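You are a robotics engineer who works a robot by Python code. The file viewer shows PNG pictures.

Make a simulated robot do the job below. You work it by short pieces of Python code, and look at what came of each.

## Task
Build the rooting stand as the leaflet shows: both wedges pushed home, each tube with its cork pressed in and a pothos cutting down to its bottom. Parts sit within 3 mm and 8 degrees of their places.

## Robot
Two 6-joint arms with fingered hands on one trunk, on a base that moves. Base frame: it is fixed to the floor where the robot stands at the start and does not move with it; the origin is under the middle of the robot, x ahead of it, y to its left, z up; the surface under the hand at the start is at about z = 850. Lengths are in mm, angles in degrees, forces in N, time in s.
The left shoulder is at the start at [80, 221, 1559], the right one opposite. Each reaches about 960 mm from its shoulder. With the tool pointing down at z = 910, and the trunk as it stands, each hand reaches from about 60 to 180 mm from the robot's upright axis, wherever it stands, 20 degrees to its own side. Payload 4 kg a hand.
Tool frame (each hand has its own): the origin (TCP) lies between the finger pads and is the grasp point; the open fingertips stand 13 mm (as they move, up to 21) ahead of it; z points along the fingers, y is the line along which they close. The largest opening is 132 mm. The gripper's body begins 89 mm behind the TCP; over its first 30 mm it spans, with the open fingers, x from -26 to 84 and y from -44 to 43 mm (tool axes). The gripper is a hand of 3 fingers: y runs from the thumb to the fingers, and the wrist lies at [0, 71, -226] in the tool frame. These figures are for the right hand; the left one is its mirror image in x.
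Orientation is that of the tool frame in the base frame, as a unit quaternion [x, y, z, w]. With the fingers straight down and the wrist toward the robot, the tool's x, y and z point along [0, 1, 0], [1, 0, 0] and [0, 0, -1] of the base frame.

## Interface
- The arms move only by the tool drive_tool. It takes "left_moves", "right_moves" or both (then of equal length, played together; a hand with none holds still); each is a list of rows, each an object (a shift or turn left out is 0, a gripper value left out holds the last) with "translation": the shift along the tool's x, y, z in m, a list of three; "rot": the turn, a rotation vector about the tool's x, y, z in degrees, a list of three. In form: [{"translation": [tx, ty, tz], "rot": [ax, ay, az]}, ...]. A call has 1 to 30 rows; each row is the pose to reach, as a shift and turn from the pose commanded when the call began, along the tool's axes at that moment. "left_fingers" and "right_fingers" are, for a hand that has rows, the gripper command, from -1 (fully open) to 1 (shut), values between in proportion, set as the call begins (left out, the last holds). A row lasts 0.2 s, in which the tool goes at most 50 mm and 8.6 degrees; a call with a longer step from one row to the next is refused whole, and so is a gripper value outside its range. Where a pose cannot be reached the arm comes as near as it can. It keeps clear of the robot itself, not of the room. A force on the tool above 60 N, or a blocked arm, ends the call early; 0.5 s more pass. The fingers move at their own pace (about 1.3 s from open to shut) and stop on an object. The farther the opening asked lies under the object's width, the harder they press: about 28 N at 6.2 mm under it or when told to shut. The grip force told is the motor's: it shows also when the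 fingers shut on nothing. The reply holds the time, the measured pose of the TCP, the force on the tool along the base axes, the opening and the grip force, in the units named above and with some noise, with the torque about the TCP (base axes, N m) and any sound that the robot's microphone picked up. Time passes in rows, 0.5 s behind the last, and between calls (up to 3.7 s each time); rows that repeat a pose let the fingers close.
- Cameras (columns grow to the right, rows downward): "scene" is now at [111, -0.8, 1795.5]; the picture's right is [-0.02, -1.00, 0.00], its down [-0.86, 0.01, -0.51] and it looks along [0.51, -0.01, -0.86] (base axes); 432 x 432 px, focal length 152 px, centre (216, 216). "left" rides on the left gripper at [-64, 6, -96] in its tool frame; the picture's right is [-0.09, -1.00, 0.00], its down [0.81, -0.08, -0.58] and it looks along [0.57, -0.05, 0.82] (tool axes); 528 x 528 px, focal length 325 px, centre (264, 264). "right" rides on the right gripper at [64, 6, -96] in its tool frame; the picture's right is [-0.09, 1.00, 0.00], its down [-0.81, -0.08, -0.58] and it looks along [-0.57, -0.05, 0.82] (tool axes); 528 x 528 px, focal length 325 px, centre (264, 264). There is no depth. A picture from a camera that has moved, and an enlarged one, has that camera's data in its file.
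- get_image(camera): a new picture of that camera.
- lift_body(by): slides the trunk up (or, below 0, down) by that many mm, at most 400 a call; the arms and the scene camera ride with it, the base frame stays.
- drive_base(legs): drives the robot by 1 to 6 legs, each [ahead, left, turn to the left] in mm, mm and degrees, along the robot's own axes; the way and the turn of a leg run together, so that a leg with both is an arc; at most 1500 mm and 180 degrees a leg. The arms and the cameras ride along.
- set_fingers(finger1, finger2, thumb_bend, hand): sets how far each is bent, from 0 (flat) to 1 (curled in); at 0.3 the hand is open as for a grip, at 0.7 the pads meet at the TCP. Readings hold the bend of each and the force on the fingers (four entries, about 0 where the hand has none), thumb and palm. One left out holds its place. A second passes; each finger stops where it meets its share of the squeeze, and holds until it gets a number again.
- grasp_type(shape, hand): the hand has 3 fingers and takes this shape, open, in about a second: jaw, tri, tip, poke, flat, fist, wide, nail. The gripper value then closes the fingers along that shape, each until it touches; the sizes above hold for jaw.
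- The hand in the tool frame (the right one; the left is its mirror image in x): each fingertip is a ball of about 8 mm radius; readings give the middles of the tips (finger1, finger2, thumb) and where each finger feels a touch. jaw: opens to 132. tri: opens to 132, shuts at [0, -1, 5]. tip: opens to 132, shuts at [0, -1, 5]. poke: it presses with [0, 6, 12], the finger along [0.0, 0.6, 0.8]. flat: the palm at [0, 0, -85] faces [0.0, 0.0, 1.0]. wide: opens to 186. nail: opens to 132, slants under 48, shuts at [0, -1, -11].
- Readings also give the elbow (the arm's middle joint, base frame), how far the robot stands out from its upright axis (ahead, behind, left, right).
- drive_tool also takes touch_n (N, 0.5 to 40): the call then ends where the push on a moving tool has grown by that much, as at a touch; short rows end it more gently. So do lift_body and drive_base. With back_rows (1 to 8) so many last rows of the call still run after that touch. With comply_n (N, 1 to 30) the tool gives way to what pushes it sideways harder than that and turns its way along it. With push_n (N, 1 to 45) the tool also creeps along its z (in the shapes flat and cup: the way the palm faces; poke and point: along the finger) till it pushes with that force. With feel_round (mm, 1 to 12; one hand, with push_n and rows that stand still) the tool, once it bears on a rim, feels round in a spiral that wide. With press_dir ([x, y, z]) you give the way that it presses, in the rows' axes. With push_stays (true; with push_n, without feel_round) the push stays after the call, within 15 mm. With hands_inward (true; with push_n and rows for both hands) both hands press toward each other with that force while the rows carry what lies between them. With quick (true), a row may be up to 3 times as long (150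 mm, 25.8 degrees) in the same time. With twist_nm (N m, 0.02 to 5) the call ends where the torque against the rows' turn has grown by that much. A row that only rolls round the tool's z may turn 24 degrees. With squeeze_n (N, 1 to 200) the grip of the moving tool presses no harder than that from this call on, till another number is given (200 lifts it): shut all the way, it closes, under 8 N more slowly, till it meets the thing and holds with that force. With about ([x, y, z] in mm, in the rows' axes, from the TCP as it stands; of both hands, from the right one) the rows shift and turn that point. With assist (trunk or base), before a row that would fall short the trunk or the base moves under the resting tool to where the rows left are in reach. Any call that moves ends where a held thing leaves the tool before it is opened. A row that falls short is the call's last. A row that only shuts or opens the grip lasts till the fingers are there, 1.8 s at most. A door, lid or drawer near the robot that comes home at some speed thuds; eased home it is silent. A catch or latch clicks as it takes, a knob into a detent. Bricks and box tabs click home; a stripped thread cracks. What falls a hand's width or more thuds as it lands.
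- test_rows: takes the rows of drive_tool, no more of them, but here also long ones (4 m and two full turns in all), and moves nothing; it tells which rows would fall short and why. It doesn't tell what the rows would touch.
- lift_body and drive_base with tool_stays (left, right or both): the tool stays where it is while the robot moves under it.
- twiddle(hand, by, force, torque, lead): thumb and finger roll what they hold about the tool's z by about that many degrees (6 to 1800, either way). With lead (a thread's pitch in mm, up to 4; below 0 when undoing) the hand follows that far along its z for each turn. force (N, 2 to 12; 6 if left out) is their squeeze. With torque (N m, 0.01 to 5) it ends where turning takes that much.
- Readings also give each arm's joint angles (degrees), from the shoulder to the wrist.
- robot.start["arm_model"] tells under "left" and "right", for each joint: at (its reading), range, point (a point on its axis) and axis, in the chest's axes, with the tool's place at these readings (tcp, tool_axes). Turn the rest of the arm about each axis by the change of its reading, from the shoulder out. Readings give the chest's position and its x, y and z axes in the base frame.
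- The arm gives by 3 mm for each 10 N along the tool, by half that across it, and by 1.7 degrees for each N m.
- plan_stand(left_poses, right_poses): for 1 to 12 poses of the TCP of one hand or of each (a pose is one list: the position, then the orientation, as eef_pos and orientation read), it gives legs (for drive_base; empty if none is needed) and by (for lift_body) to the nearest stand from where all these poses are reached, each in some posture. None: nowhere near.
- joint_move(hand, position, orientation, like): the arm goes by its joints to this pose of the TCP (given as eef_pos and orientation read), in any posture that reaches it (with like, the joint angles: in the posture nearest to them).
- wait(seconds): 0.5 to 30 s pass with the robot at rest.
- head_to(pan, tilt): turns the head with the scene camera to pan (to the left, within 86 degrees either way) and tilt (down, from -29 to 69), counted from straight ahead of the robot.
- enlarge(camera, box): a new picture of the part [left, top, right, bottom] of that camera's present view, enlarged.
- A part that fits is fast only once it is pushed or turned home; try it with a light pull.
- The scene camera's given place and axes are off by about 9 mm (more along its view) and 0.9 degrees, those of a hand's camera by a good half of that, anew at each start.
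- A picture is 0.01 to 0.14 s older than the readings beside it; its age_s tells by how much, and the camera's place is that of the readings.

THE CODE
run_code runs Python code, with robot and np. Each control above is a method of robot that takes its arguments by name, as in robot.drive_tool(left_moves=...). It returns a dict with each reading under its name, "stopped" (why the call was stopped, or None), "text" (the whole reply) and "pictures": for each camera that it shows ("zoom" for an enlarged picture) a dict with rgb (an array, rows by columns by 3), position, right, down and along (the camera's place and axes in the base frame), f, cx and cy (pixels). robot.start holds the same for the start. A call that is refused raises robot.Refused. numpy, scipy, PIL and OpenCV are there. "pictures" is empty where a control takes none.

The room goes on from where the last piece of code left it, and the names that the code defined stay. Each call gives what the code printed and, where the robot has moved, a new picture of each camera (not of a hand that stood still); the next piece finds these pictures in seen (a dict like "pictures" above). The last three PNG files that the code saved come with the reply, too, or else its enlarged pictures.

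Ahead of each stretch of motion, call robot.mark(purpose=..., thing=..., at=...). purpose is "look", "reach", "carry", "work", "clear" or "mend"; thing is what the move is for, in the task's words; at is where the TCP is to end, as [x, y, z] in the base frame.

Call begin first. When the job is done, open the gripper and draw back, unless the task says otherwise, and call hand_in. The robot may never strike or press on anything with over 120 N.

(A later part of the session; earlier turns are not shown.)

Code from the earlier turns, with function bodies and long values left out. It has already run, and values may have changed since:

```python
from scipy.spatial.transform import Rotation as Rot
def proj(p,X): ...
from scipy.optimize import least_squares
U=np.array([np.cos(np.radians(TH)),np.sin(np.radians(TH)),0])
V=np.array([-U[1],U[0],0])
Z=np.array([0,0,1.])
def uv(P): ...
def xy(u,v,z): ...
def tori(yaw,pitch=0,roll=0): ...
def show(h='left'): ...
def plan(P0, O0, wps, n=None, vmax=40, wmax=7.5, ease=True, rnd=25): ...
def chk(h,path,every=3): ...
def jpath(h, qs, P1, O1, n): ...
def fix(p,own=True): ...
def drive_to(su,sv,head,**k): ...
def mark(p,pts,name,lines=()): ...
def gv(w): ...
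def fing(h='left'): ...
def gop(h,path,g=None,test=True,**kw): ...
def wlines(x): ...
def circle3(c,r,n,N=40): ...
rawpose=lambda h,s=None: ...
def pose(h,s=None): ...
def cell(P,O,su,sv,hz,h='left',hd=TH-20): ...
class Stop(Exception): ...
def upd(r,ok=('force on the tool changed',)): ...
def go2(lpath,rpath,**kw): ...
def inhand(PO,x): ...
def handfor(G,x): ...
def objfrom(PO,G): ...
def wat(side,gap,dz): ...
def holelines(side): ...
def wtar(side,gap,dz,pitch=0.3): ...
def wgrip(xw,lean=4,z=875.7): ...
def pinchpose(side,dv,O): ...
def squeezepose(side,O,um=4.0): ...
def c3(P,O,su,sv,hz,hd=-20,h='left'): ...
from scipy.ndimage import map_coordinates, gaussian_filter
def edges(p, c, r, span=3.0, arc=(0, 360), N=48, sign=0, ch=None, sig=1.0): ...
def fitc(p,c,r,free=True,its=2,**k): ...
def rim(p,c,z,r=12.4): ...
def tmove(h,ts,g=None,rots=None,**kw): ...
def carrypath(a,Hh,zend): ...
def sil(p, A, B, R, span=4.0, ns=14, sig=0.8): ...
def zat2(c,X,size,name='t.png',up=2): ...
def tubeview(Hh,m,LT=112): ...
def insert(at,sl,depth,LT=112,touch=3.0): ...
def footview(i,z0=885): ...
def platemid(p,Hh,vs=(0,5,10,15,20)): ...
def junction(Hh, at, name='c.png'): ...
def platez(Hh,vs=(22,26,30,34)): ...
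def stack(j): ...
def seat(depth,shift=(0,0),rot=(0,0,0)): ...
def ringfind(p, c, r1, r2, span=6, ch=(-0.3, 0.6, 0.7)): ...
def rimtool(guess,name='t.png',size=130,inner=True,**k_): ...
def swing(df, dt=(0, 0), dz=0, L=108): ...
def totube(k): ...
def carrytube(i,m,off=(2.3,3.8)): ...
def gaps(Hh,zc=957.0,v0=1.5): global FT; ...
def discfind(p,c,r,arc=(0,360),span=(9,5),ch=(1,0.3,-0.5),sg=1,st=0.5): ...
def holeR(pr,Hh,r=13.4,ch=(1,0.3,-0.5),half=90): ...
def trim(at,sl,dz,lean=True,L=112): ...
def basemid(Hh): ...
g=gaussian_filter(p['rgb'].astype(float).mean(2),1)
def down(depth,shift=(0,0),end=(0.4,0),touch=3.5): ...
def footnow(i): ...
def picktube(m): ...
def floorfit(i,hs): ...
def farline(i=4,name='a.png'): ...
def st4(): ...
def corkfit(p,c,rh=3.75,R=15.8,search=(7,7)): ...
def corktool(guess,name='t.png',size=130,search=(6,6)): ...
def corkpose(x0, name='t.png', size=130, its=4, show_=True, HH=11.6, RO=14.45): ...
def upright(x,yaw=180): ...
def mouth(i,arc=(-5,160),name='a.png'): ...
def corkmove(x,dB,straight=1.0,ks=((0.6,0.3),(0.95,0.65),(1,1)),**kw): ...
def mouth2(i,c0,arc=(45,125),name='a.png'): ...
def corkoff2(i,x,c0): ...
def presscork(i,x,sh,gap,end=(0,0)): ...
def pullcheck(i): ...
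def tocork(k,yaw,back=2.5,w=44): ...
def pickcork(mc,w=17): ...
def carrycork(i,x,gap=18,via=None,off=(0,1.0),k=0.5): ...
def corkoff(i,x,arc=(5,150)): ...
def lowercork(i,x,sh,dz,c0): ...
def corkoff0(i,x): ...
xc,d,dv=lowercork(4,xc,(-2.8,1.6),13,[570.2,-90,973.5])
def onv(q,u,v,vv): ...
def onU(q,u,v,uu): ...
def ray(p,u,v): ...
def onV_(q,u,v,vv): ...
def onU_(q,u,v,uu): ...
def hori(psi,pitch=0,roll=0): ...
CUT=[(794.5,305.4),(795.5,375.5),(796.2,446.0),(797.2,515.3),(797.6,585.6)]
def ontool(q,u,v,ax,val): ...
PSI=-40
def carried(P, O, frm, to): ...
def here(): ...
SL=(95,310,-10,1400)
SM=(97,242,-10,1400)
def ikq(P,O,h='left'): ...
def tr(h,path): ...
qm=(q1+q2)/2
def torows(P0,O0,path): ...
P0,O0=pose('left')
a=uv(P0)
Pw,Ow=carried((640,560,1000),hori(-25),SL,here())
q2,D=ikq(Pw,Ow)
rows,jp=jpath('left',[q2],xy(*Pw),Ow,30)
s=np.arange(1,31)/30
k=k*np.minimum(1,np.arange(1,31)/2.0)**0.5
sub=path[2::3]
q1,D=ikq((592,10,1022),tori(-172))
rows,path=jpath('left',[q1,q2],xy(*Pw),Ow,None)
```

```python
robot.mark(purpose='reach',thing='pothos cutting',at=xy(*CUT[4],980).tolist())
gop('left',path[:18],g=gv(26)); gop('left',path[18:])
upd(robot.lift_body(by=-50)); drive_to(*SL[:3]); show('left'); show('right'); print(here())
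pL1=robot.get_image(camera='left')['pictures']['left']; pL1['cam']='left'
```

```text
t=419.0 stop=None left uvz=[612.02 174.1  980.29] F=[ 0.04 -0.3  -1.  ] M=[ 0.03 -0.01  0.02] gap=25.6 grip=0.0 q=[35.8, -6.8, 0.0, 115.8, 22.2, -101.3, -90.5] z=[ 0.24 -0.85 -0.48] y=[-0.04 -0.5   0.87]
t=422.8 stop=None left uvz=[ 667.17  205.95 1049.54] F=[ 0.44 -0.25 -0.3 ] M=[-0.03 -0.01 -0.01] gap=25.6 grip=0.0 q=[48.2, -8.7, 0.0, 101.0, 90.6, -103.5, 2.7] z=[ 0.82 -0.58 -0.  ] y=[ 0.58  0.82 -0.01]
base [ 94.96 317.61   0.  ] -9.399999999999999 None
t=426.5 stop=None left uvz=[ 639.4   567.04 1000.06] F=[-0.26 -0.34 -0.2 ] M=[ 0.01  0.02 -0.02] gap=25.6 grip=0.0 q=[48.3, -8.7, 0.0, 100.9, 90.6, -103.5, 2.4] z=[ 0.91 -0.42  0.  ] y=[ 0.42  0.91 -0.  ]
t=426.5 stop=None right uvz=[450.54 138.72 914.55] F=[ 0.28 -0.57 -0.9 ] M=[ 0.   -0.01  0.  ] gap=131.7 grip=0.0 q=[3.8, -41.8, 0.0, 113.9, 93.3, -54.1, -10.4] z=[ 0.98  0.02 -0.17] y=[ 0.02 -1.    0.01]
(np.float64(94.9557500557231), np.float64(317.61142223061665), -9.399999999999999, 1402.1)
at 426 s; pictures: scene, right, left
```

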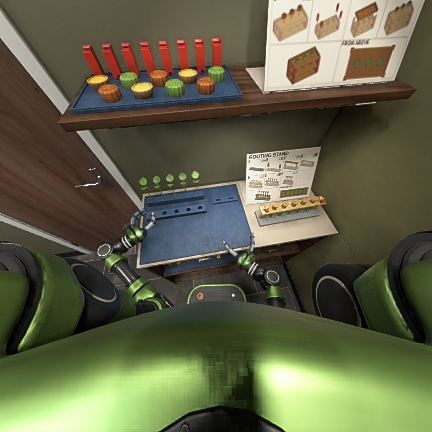

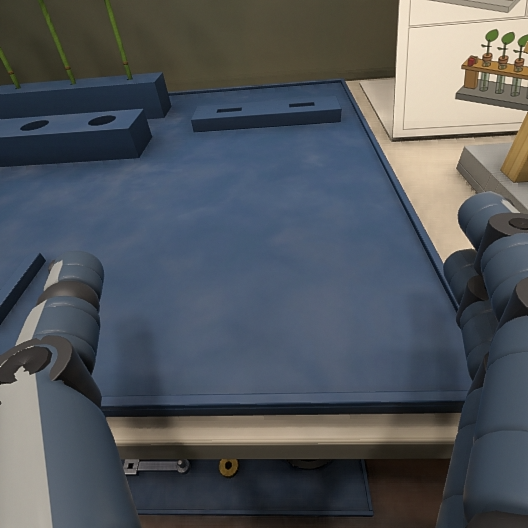

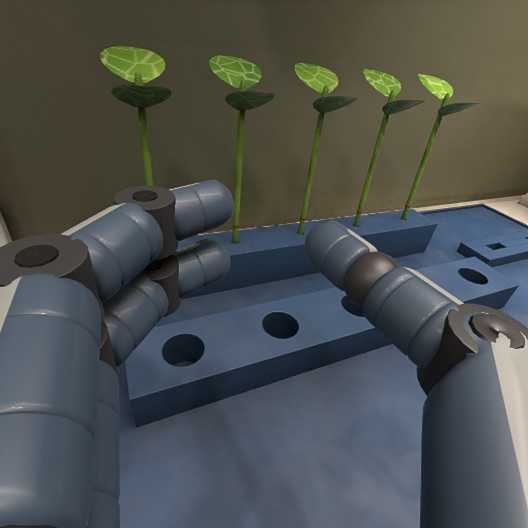

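```python
RS=2.65
def stemedges(p,A,B,span=9,ns=24,R=RS,ch=(0,1,-1),thr=0.5):
    # centre offset and half width of the green stem across the line A-B (table), seen from this picture
    q=fix(p); cam=uv(q['position']); A=np.array(A,float); B=np.array(B,float); a=(B-A)/np.linalg.norm(B-A); n=np.cross(a,(A+B)/2-cam); n/=np.linalg.norm(n)
    g=gaussian_filter(p['rgb'].astype(float)@np.array(ch,float),1.0); s=np.arange(-span,span+.01,0.04); M=np.array([U,V,Z]); out=[]
    for t in np.linspace(0,1,ns):
        c=A+(B-A)*t; px=proj(q,(c+s[:,None]*n)@M)
        if px.min()<1 or px.max()>p['rgb'].shape[0]-1: continue
        d=np.gradient(map_coordinates(g,[px[:,1]-.5,px[:,0]-.5],order=1)); best=(0,)
        for w in range(int(2*R*0.85/0.04),int(2*R*1.15/0.04)+1):
            sc=np.minimum(d[:-w],-d[w:])+0.2*(d[:-w]-d[w:]); j=sc.argmax()
            if sc[j]>best[0]: best=(sc[j],j,j+w)
        if best[0]<=0: continue
        e=[]
        for j,sg in((best[1],1),(best[2],-1)):
            w=np.maximum(sg*d-0.5*sg*d[j],0)*(np.abs(np.arange(len(s))-j)<10); e.append(w@s/w.sum())
        out.append((t,(e[0]+e[1])/2,(e[1]-e[0])/2,best[0]))
    out=np.array(out); f=least_squares(lambda x:x[0]+x[1]*out[:,0]-out[:,1],[np.median(out[:,1]),0],loss='cauchy',f_scale=0.1)
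    ok=np.abs(f.fun)<0.25
    A2=A+n*f.x[0]; B2=B+n*(f.x[0]+f.x[1]); N=np.cross(A2-cam,B2-cam); N/=np.linalg.norm(N)
    return dict(A=A2,B=B2,N=N,cam=cam,n=n,r=np.median(out[ok,2]),ok=ok.sum(),out=out[ok])
VIEWS={i:[] for i in range(5)}
for i in range(5):
    A=np.r_[np.add(CUT[i],(1.5,0)),925 if i<4 else 945]; B=np.r_[np.add(CUT[i],(4,-1)),985]
    p=zat2('left',xy(*(A+B)/2),130,'t.png',2); e=stemedges(p,A,B); VIEWS[i].append(e)
    ps=zat2('scene',xy(*(A+B)/2),30,'b.png',1); e2=stemedges(ps,A,B); VIEWS[i].append(e2)
    print(i,'r',round(e['r'],2),e['ok'],round(e2['r'],2),e2['ok'],end=' ')
    for z in (898,980):
        Nn=np.array([e['N'],e2['N']]); b=np.array([e['N']@e['cam'],e2['N']@e2['cam']])-Nn[:,2]*z
        print(np.linalg.solve(Nn[:,:2],b).round(1),end=' ')
    print(e['n'].round(2),e2['n'].round(2))
pa=zat2('left',xy(800,550,1015),170,'a.png',2); pc=zat2('left',xy(800,340,1015),120,'c.png',2)
```

```text
0 r 2.44 24 2.3 23 [795.2 303.9] [798.8 303. ] [ 0.79  0.62 -0.02] [0.01 1.   0.02]
1 r 2.42 24 2.34 23 [796.5 373.9] [799.9 372.6] [ 0.7   0.71 -0.02] [-0.09  1.    0.02]
2 r 2.4 24 2.41 24 [797.8 444.2] [801.1 443.3] [ 0.57  0.82 -0.01] [-0.2   0.98  0.02]
3 r 2.53 24 2.42 24 [799.1 514.7] [802.5 514.2] [ 0.38  0.93 -0.  ] [-0.3   0.95  0.03]
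4 r 2.49 17 2.4 24 [800.4 585.3] [804.  585.3] [0.12 0.99 0.02] [-0.37  0.93  0.05]
at 426 s; pictures: b.png, a.png, c.png
```

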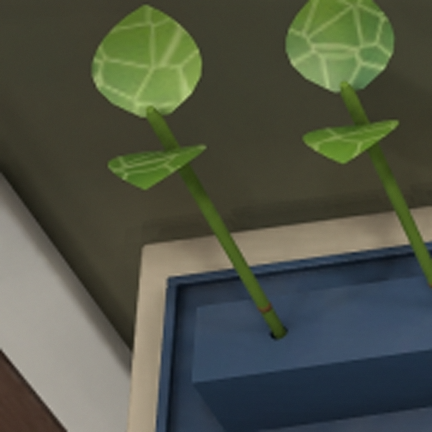

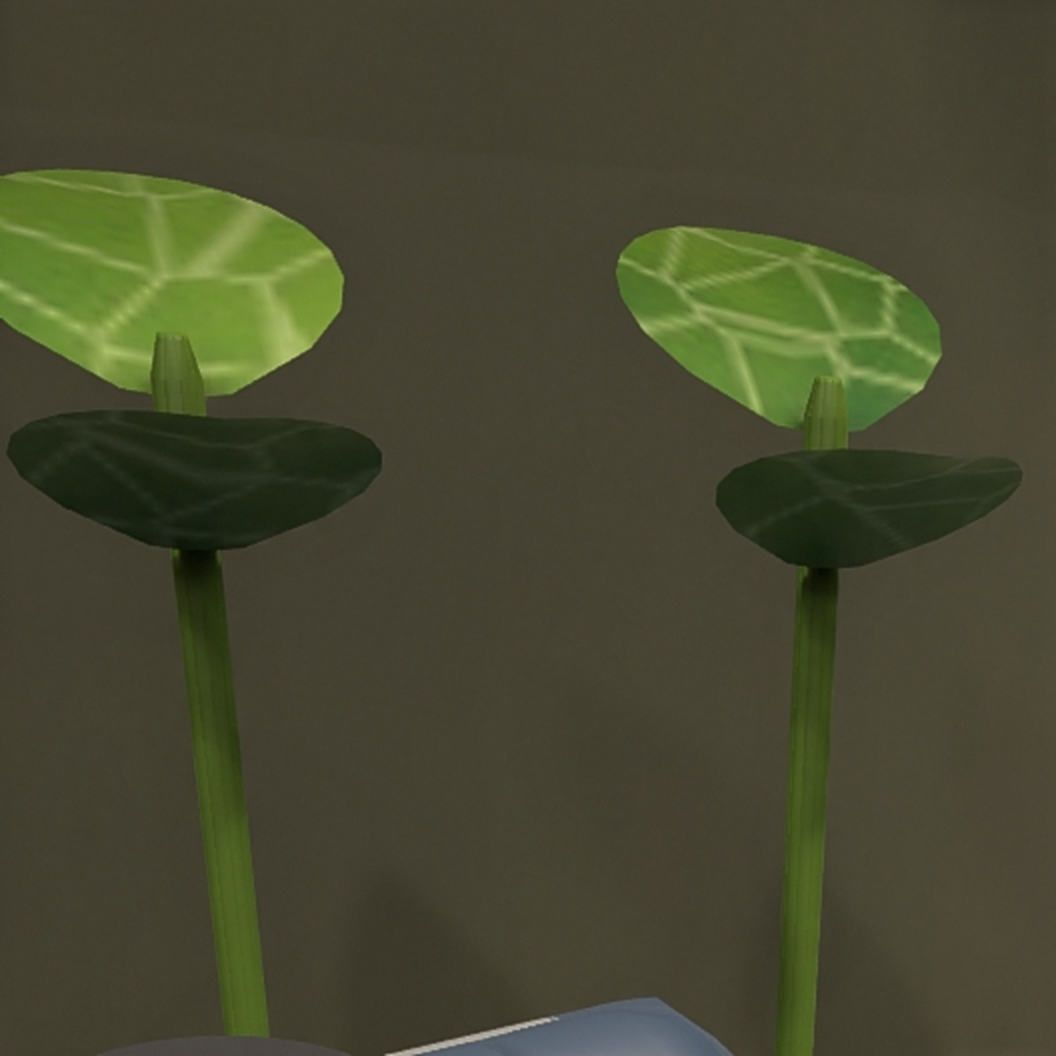

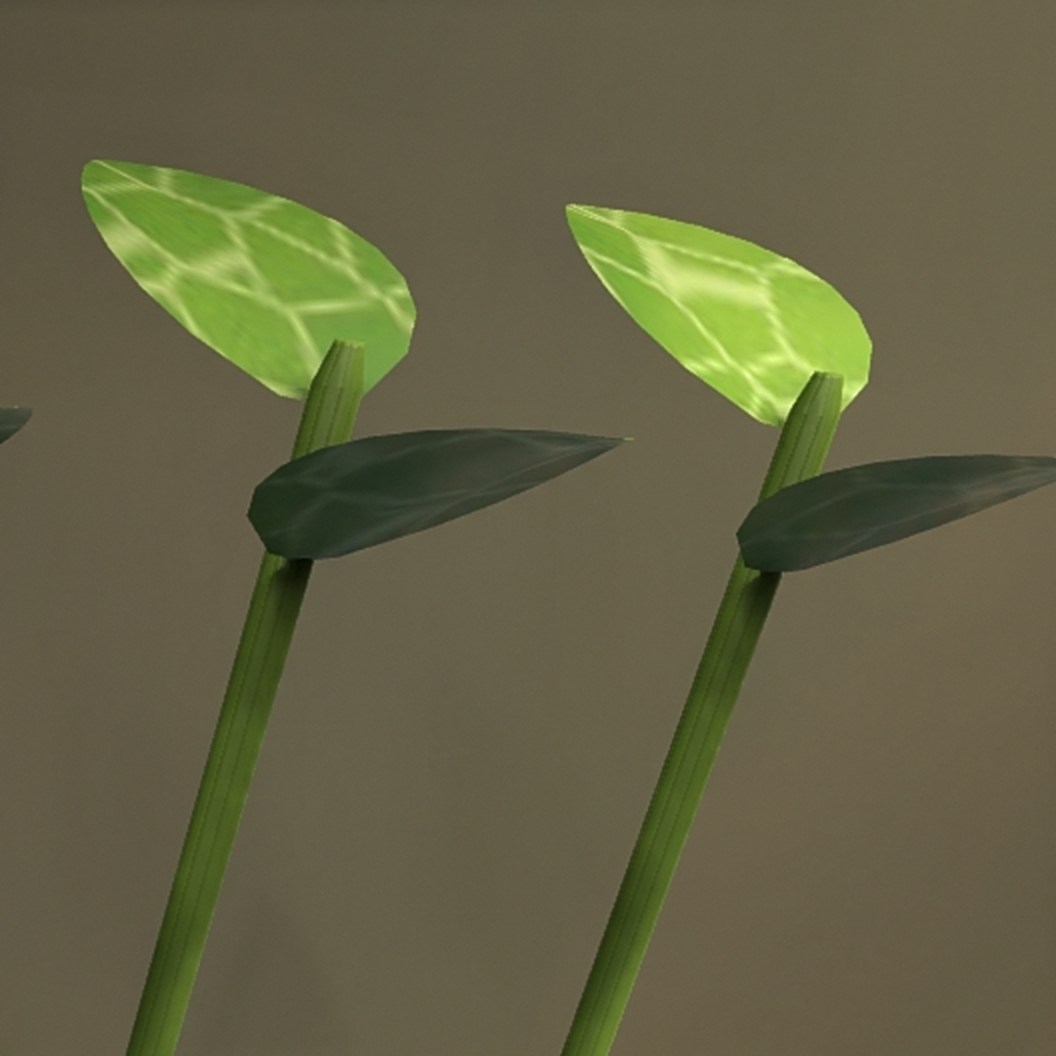

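```python
RS=2.45
STEM={0:((795.2,303.9),(798.8,303.0)),1:((796.5,373.9),(799.9,372.6)),2:((797.8,444.2),(801.1,443.3)),3:((799.1,514.7),(802.5,514.2)),4:((800.4,585.3),(804.0,585.3))}
def stemat(i,z): a,b=np.array(STEM[i]); return np.r_[a+(b-a)*(z-898)/82,z]
def hts(p,px,i):
    zs=np.arange(950,1060,0.1); P=proj(fix(p),np.array([xy(*stemat(i,z)) for z in zs])); j=np.linalg.norm(P-px,axis=1).argmin(); return round(zs[j],1),np.linalg.norm(P[j]-px).round(1)
print('root',hts(pa,(197,548),4),hts(pa,(818,568),3),hts(pc,(290,558),1),hts(pc,(760,572),0))
print('top',hts(pa,(171,335),4),hts(pa,(826,378),3),hts(pc,(349,344),1),hts(pc,(828,375),0))
print('big root',hts(pa,(178,396),4),hts(pc,(333,398),1))
print('small tip',onV_(fix(pc),633,439,372.0).round(1),'big tip',onV_(fix(pc),90,163,372).round(1), 'stem',stemat(1,1005).round(1))
print('small widest',onU_(fix(pa),8,445,790).round(1),onU_(fix(pa),382,462,790).round(1))
p=zat2('left',xy(799,514,905),70,'b.png',2)
```

```text
root (np.float64(1011.4), np.float64(2.1)) (np.float64(1011.4), np.float64(0.6)) (np.float64(1011.9), np.float64(0.3)) (np.float64(1012.0), np.float64(1.9))
top (np.float64(1031.2), np.float64(1.2)) (np.float64(1031.5), np.float64(2.4)) (np.float64(1031.7), np.float64(1.6)) (np.float64(1031.9), np.float64(0.6))
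big root (np.float64(1025.7), np.float64(0.8)) (np.float64(1026.8), np.float64(2.3))
small tip [ 764.2  372.  1029.9] big tip [ 847.6  372.  1042.3] stem [ 800.9  372.2 1005. ]
small widest [ 790.   603.1 1022.9] [ 790.   568.1 1022.9]
at 426 s; pictures: b.png
```

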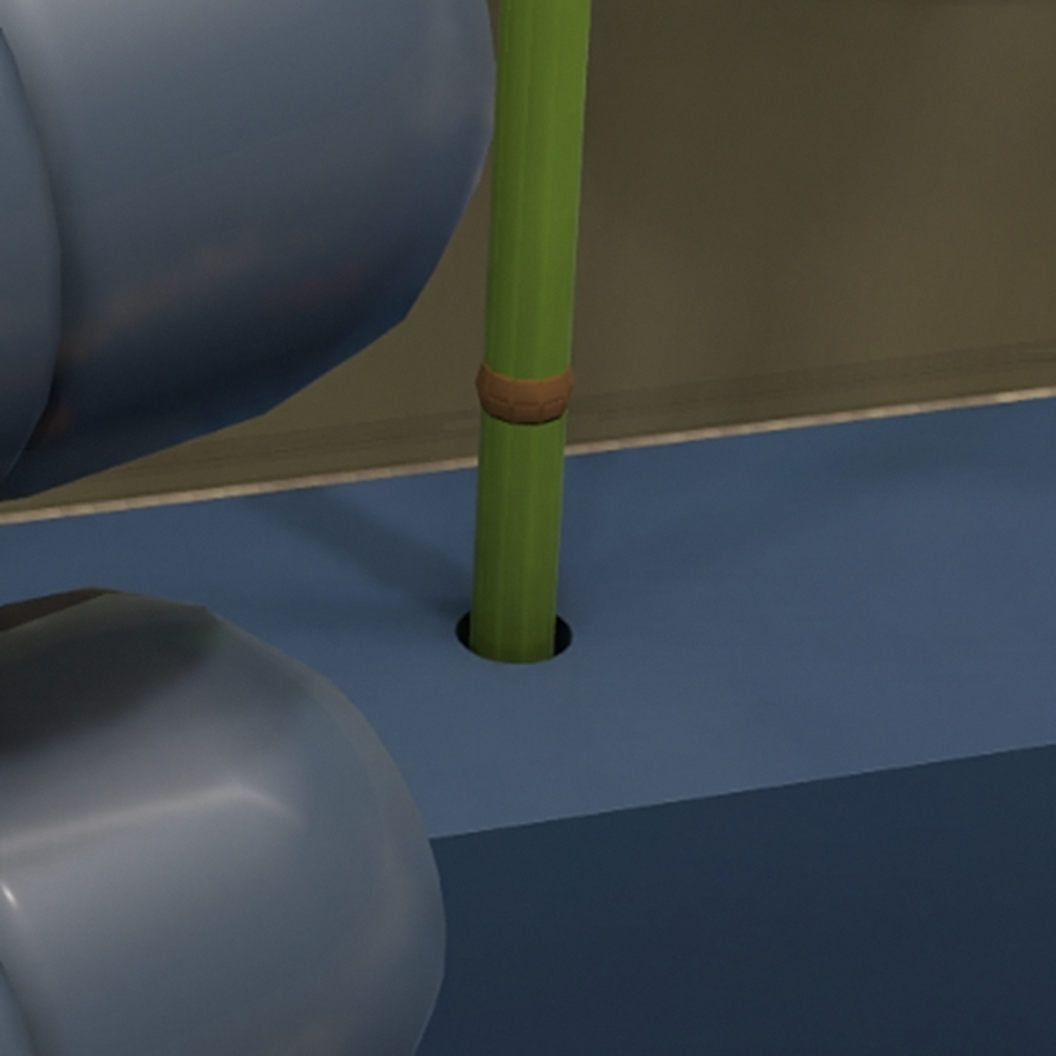

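```python
ZG=992; GS=np.array([0,-0.3,4.7]); PIT=5
def sori(psi,axis,pit=PIT):
    # level hand, nose down by pit, then leaned with the stem's axis (table, upward)
    a=xy(*axis); a/=np.linalg.norm(a); return Rot.from_rotvec(np.cross([0,0,1.],a)).as_matrix()@hori(psi,pit)
print(uv(sori(PSI,(0,0,1))[:,2]))
def stemtool(guess_pt,guess_dir,ts=(32,75),name='t.png',span=8):
    # the stem in the tool frame from its outline: lateral place from the plane, depth from the width
    P0,O0=pose('left'); g=np.array(guess_pt,float); d=np.array(guess_dir,float)
    A=uv(P0+O0@(g+d*ts[0])); B=uv(P0+O0@(g+d*ts[1])); p=zat2('left',xy(*(A+B)/2),150,name,2); e=stemedges(p,A,B,span=span,R=RS)
    mark(p,[],name,[[xy(*(e['A']+s*RS*e['n'])),xy(*(e['B']+s*RS*e['n']))] for s in(-1,1)])
    At=O0.T@(xy(*e['A'])-P0); Bt=O0.T@(xy(*e['B'])-P0); d2=(Bt-At)/(Bt-At)[0]; print('stem at x=0',(At-d2*At[0]).round(2),'slope',d2.round(3),'r',round(e['r'],3),e['ok'])
    return At-d2*At[0],d2,e
def tostem(i,via=True):
    P0,O0=pose('left'); S=stemat(i,ZG); ax=stemat(i,ZG+1)-S; O=sori(PSI,ax); T=xy(*S)-O@GS
    robot.mark(purpose='reach',thing='pothos cutting',at=T.tolist())
    return P0,O0,T,O
P0,O0,T,O=tostem(4); z=O[:,2]
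path=plan(P0,O0,[(T-z*95+xy(-8,-8,0),O),(T-z*60,O),(T-z*38,O)],rnd=20)
gop('left',path)
P0,O0=pose('left'); g=O0.T@(xy(*stemat(4,ZG))-P0); d=O0.T@xy(*(stemat(4,ZG-1)-stemat(4,ZG))); print(g,d)
s0,sd,e=stemtool(g,d)
```

```text
[ 0.76 -0.64 -0.09]
left hand would fall short: row 3, 4 (row 3: joint 5 at its end (1 is at the shoulder); short by 7.0 mm and 1.0 degrees; another posture of the arm reaches the last pose; with assist the robot looks for a place from which the rows are in reach)
left fingertips at the last pose, as now bent (base frame): [[865.0, 514.0, 1008.0], [863.0, 516.0, 984.0], [832.0, 487.0, 997.0]]
0 [ 649.  576. 1001.] wrist [ 479.  740. 1003.] D532 [  48.   -5.   97.   90. -105.    3.]
3 [ 733.  635. 1002.] wrist [ 608.  834. 1028.] D633 [  47.   20.   69.   85. -118.    3.]
5 [772. 613. 997.] wrist [ 647.  811. 1022.] D651 [  42.   24.   63.   84. -113.    1.]
Traceback (most recent call last):
  File "code263", line 19, in <module>
    gop('left',path)
    ~~~^^^^^^^^^^^^^
  File "code34", line 10, in gop
    if not t.startswith('every'): print(t[:500]); chk(h,path); raise RuntimeError('not in reach')
                                                               ^^^^^^^^^^^^^^^^^^^^^^^^^^^^^^^^^^
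RuntimeError: not in reach
at 426 s; pictures: scene
```

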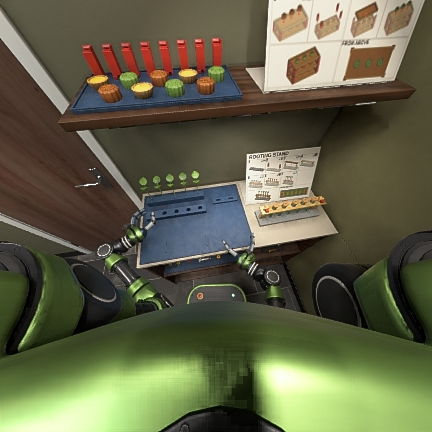

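```python
P0,O0,T,O=tostem(4); z=O[:,2]; ax=stemat(4,ZG+1)-stemat(4,ZG)
path=plan(P0,O0,[(T-z*68+xy(-5,-8,0),sori(-36,ax)),(T-z*38,O)],rnd=20)
gop('left',path)
P0,O0=pose('left'); g=O0.T@(xy(*stemat(4,ZG))-P0); d=O0.T@xy(*(stemat(4,ZG-1)-stemat(4,ZG))); print(g,d)
s0,sd,e=stemtool(g,d,ts=(40,75))
```

```text
t=428.4 stop=None left uvz=[771.23 612.81 993.56] F=[-0.91  0.79 -0.6 ] M=[-0.03  0.02  0.01] gap=25.6 grip=0.0 q=[43.3, 22.9, 0.0, 65.1, 84.3, -113.8, 1.4] z=[ 0.76 -0.64 -0.12] y=[ 0.64  0.77 -0.03]
[-3.68  0.38 43.06] [ 1.   -0.    0.09]
stem at x=0 [ 0.   -1.56 43.27] slope [1.   0.   0.09] r 2.51 24
at 428 s; pictures: scene, left, t.png
```

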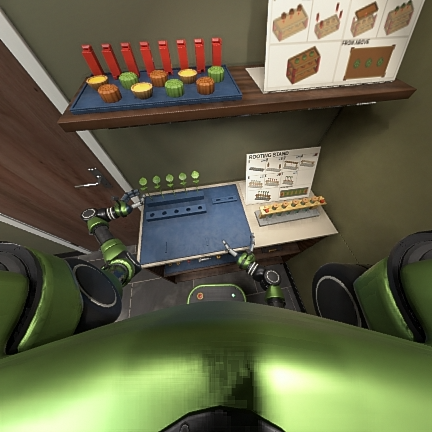

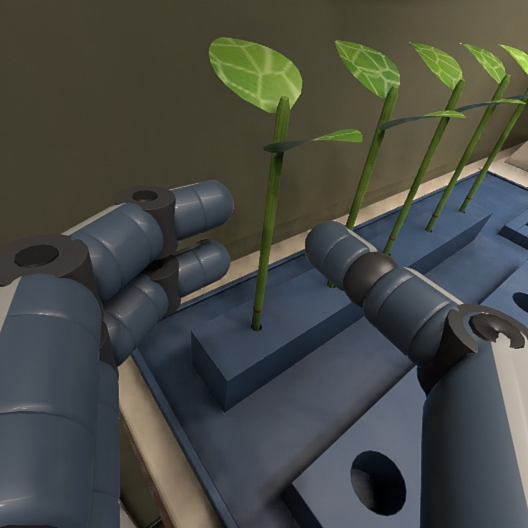

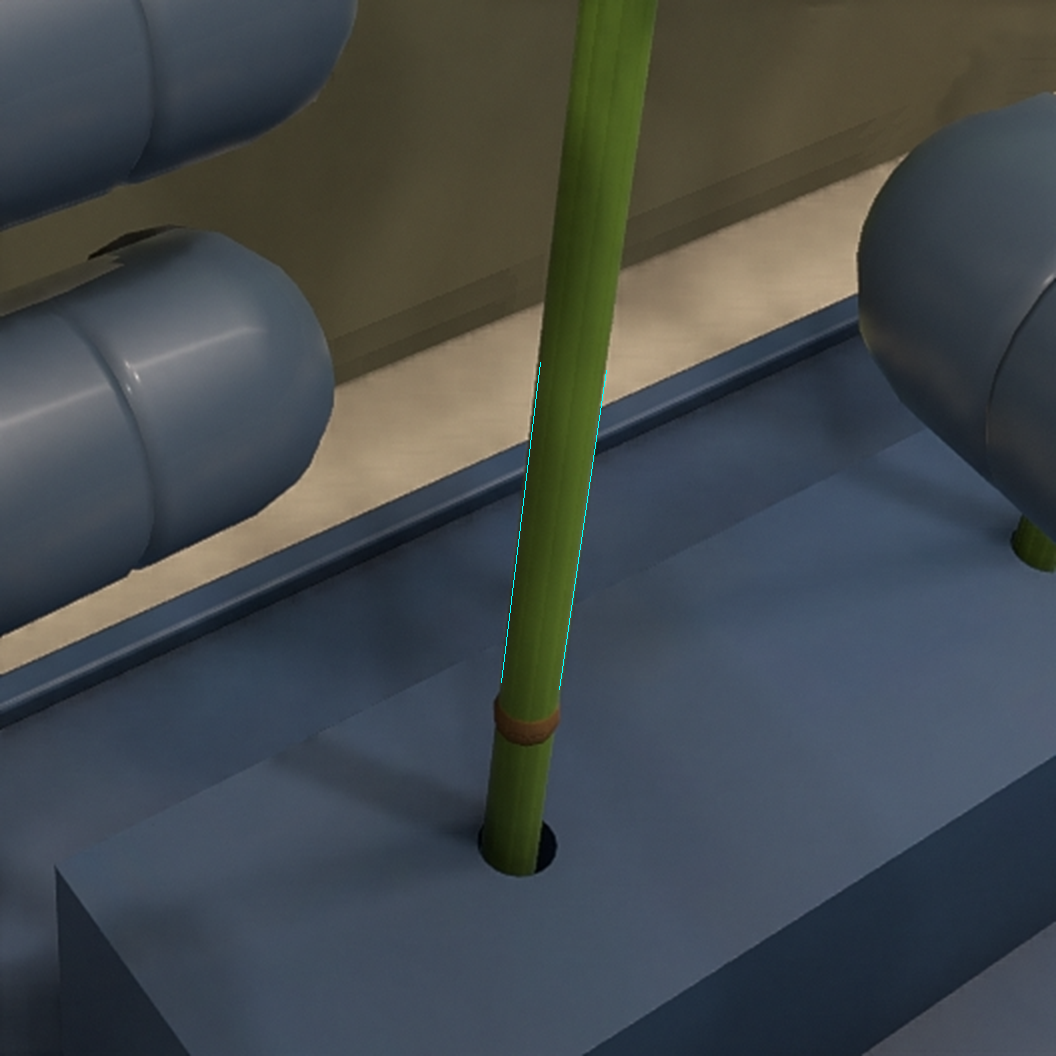

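```python
for i in range(5): STEM[i]=(np.array(CUT[i])+(0,-0.6),np.array(CUT[i])+(3.5,-1.2))
d=np.array([-3.0,-1.2,35.4])
tmove('left',[d*[.5,.6,.25],d*[.9,.95,.6],d*[1,1,.88],d])
s0,sd,e=stemtool(GS,(1,0,0.09),ts=(30,68))
p=zat2('left',pose('left')[0],150,'a.png',2)
e2=stemedges(p,*[uv(pose('left')[0]+pose('left')[1]@(s0+sd*t)) for t in(-10,12)],span=6,R=RS); print(e2['r'],e2['ok']); fing()
```

```text
t=430.4 stop=None left uvz=[797.77 589.16 995.28] F=[-0.17 -0.22  0.2 ] M=[ 0.    0.   -0.01] gap=25.6 grip=0.0 q=[39.5, 24.6, 0.0, 62.5, 84.3, -110.0, 0.9] z=[ 0.76 -0.64 -0.12] y=[ 0.64  0.77 -0.03]
stem at x=0 [0.   0.75 4.8 ] slope [ 1.   -0.    0.09] r 2.474 24
2.4534904961995543 24
[[-11.6, 21.2, 4.8], [11.8, 21.9, 5.3], [-0.6, -22.0, 3.7]] [0.0, 0.0, 0.0, 0.0, 0.0, 0.0] {'left_touch': [[-8.1, 12.1, 4.8], [9.3, 13.5, 5.5], [2.3, -11.9, 4.1]]}
at 430 s; pictures: scene, left, t.png, a.png
```

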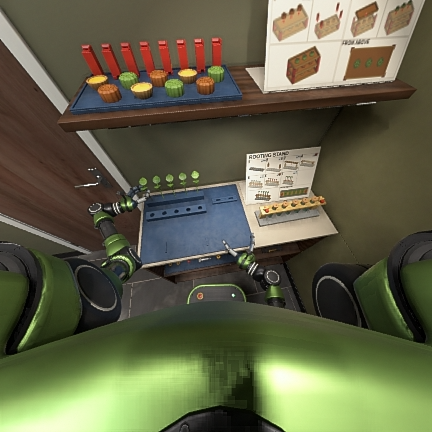

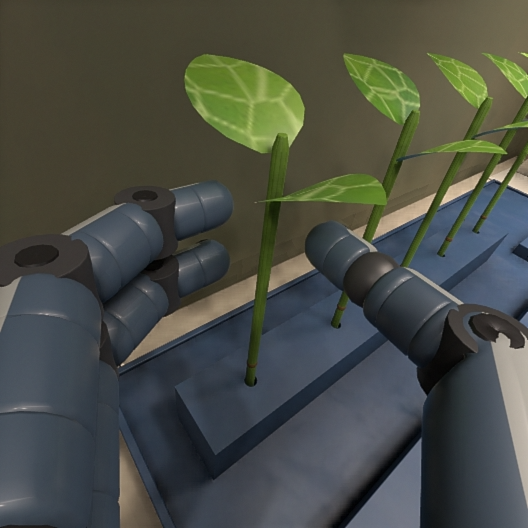

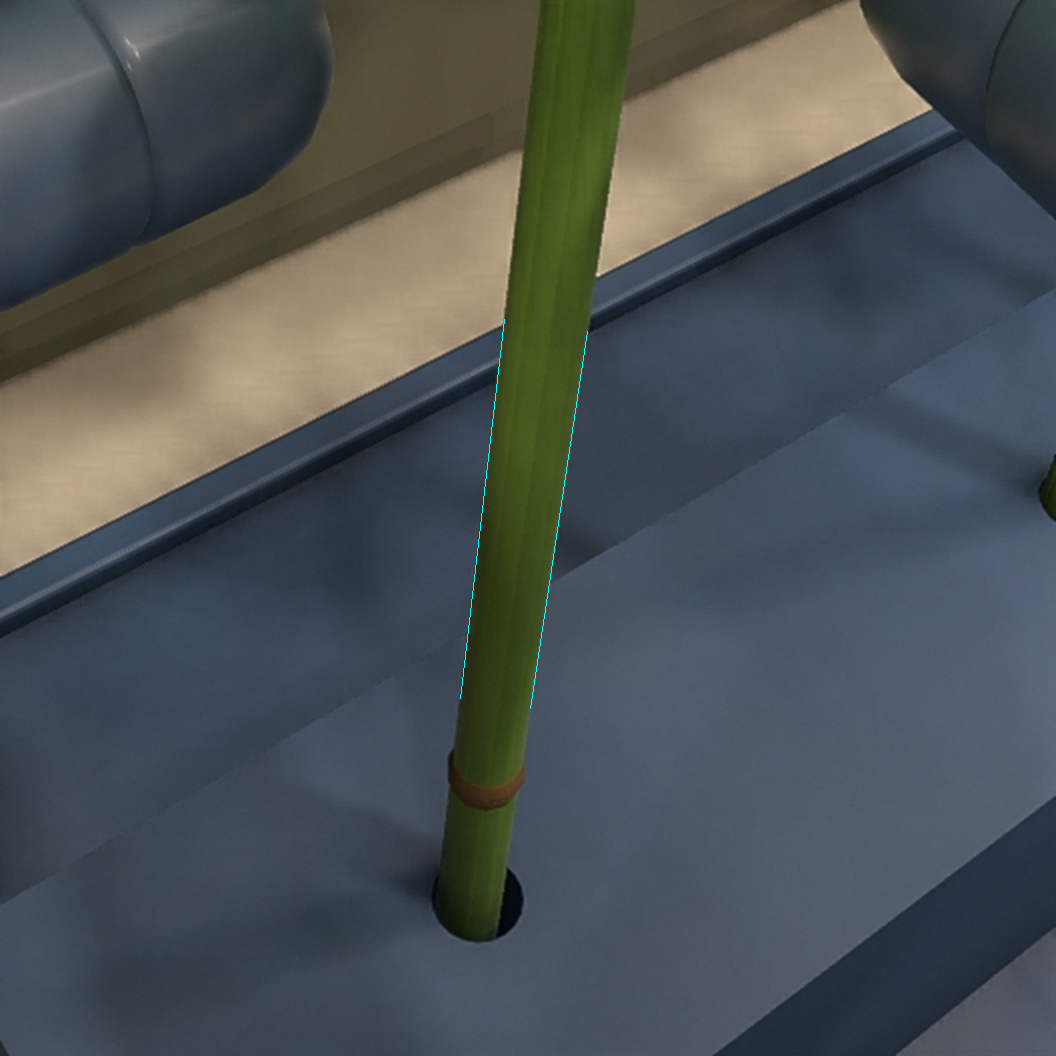

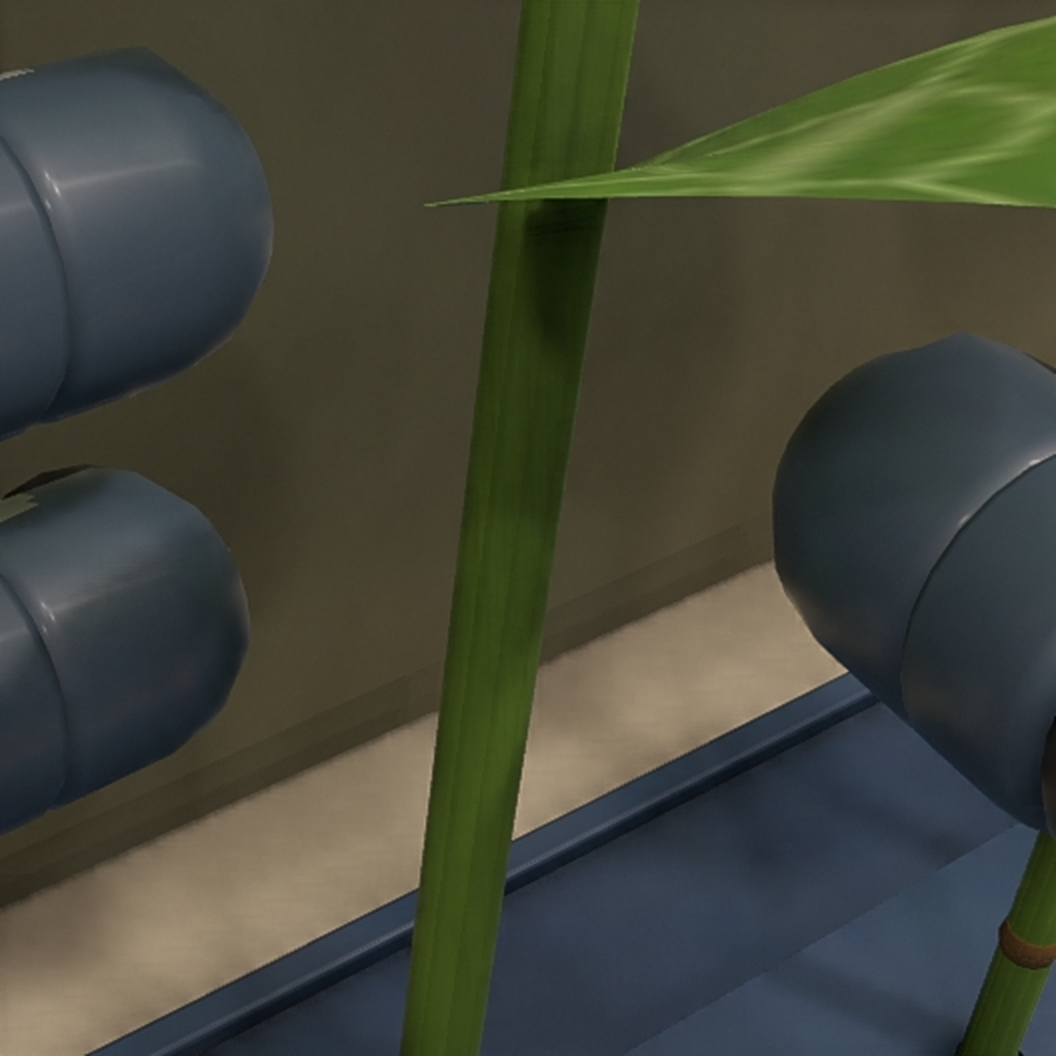

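```python
tmove('left',[(1.6,0.6,0.1)],g=gv(10))
tmove('left',[(0,0,0)],g=1,squeeze_n=7); fing()
s0,sd,e=stemtool(GS,(1,0,0.09),ts=(32,68))
p=zat2('left',pose('left')[0],150,'a.png',2)
```

```text
t=431.1 stop=None left uvz=[798.99 591.02 994.41] F=[ 0.07  0.21 -1.1 ] M=[-0.01 -0.02 -0.01] gap=12.7 grip=0.0 q=[39.6, 24.8, 0.0, 62.1, 84.2, -110.0, 0.7] z=[ 0.76 -0.64 -0.12] y=[ 0.64  0.77 -0.03]
t=432.6 stop=None left uvz=[797.27 590.48 995.1 ] F=[-2.41  0.69 -0.5 ] M=[ 0.01 -0.01 -0.03] gap=0.1 grip=7.2 q=[39.7, 24.7, 0.0, 62.2, 84.2, -110.1, 0.7] z=[ 0.76 -0.64 -0.12] y=[ 0.64  0.77 -0.03]
[[-12.5, 4.5, 4.3], [12.1, 4.1, 4.0], [0.7, -5.3, 2.0]] [0.0, 0.1, 0.1, 0.0, 4.3, 0.1] {'left_touch': [None, None, [0.2, -1.9, 7.5]]}
stem at x=0 [ 0.   -1.01  4.64] slope [1.   0.01 0.09] r 2.416 24
at 433 s; pictures: scene, left, t.png, a.png
```

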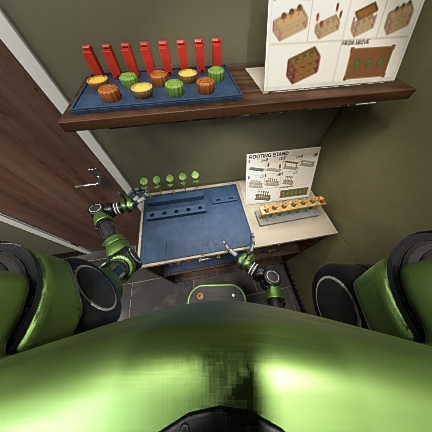

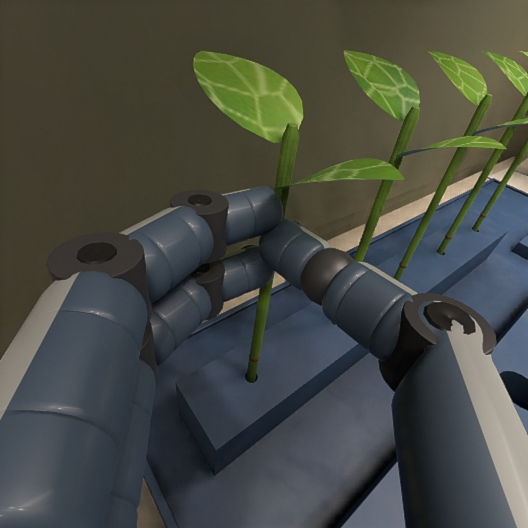

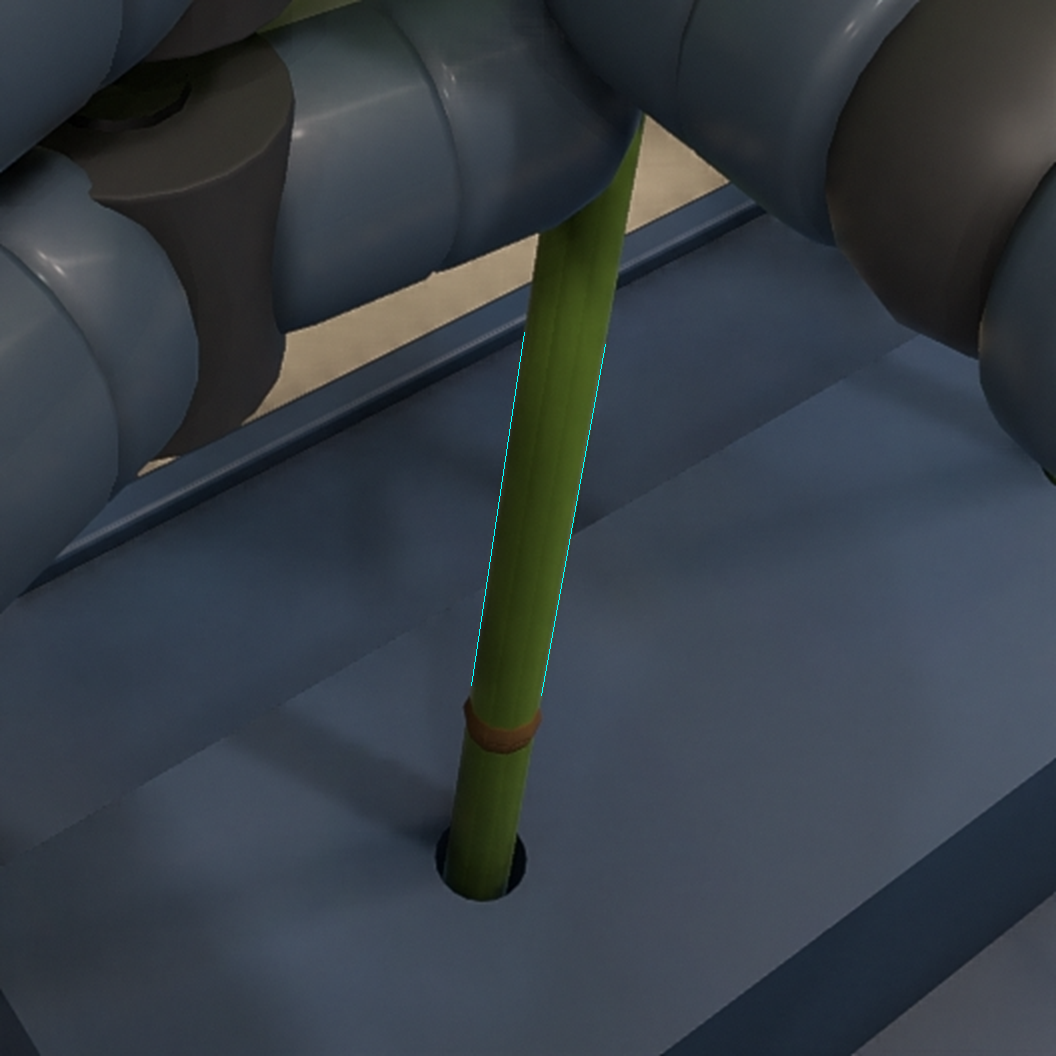

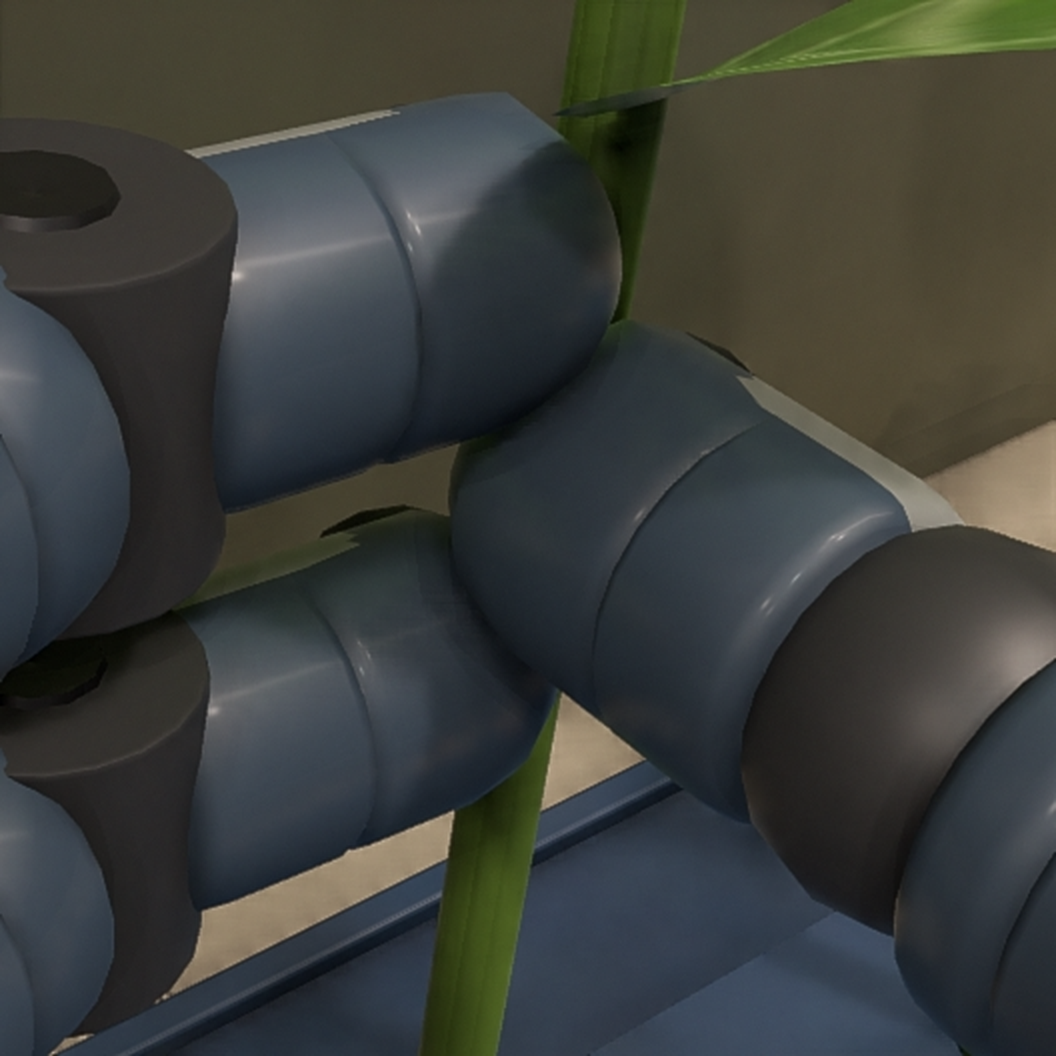

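```python
robot.mark(purpose='mend',thing='pothos cutting',at=pose('left')[0].tolist())
tmove('left',[(0,0,0)],g=gv(16)); fing()
P0,O0=pose('left')
def rackhole(i,name='a.png',z=898):
    p=zat2('left',xy(*CUT[i],z),50,name,2); P0,O0=pose('left'); cam=uv(fix(p)['position']); az=np.degrees(np.arctan2(*(cam[:2]-CUT[i])[::-1]))
    c=discfind(p,np.r_[CUT[i],z],3.4,arc=(az-100,az+100),span=(6,6),ch=(0,-0.3,1),sg=1,st=0.3)
    c,r,e,E=fitc(p,c,3.4,sign=1,span=0.8,arc=(az-100,az+100),ch=(0,0,1),its=3,sig=1.5)
    mark(p,[],name,[circle3(xy(*c),r,Z)]); print('hole',i,c.round(2),round(r,3),round(e,2),'tool',(O0.T@(xy(*c)-P0)).round(1)); return c,r
c4,r4=rackhole(4); c3_,r3=rackhole(3,'b.png')
s0,sd,e=stemtool(GS,(1,0,0.09),ts=(32,68))
```

```text
t=433.6 stop=None left uvz=[798.46 588.83 993.74] F=[ 0.86 -0.39  0.2 ] M=[-0.01 -0.03 -0.01] gap=16.7 grip=0.0 q=[39.6, 24.8, 0.0, 62.1, 84.2, -110.0, 0.6] z=[ 0.76 -0.64 -0.12] y=[ 0.64  0.77 -0.03]
[[-11.5, 16.8, 5.2], [12.3, 16.2, 4.9], [-0.6, -18.1, 3.1]] [0.0, 0.1, 0.0, 0.0, 0.0, 0.0] {'left_touch': [None, None, [0.2, -1.9, 7.5]]}
hole 4 [798.94 584.11 898.  ] 3.604 0.01 tool [94.7 -0.8 14.9]
hole 3 [797.82 513.67 898.  ] 3.614 0.01 tool [ 90.8 -55.4  59.2]
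stem at x=0 [ 0.   -2.95  4.46] slope [1.   0.03 0.09] r 2.432 24
at 434 s; pictures: scene, left, a.png, b.png, t.png
```

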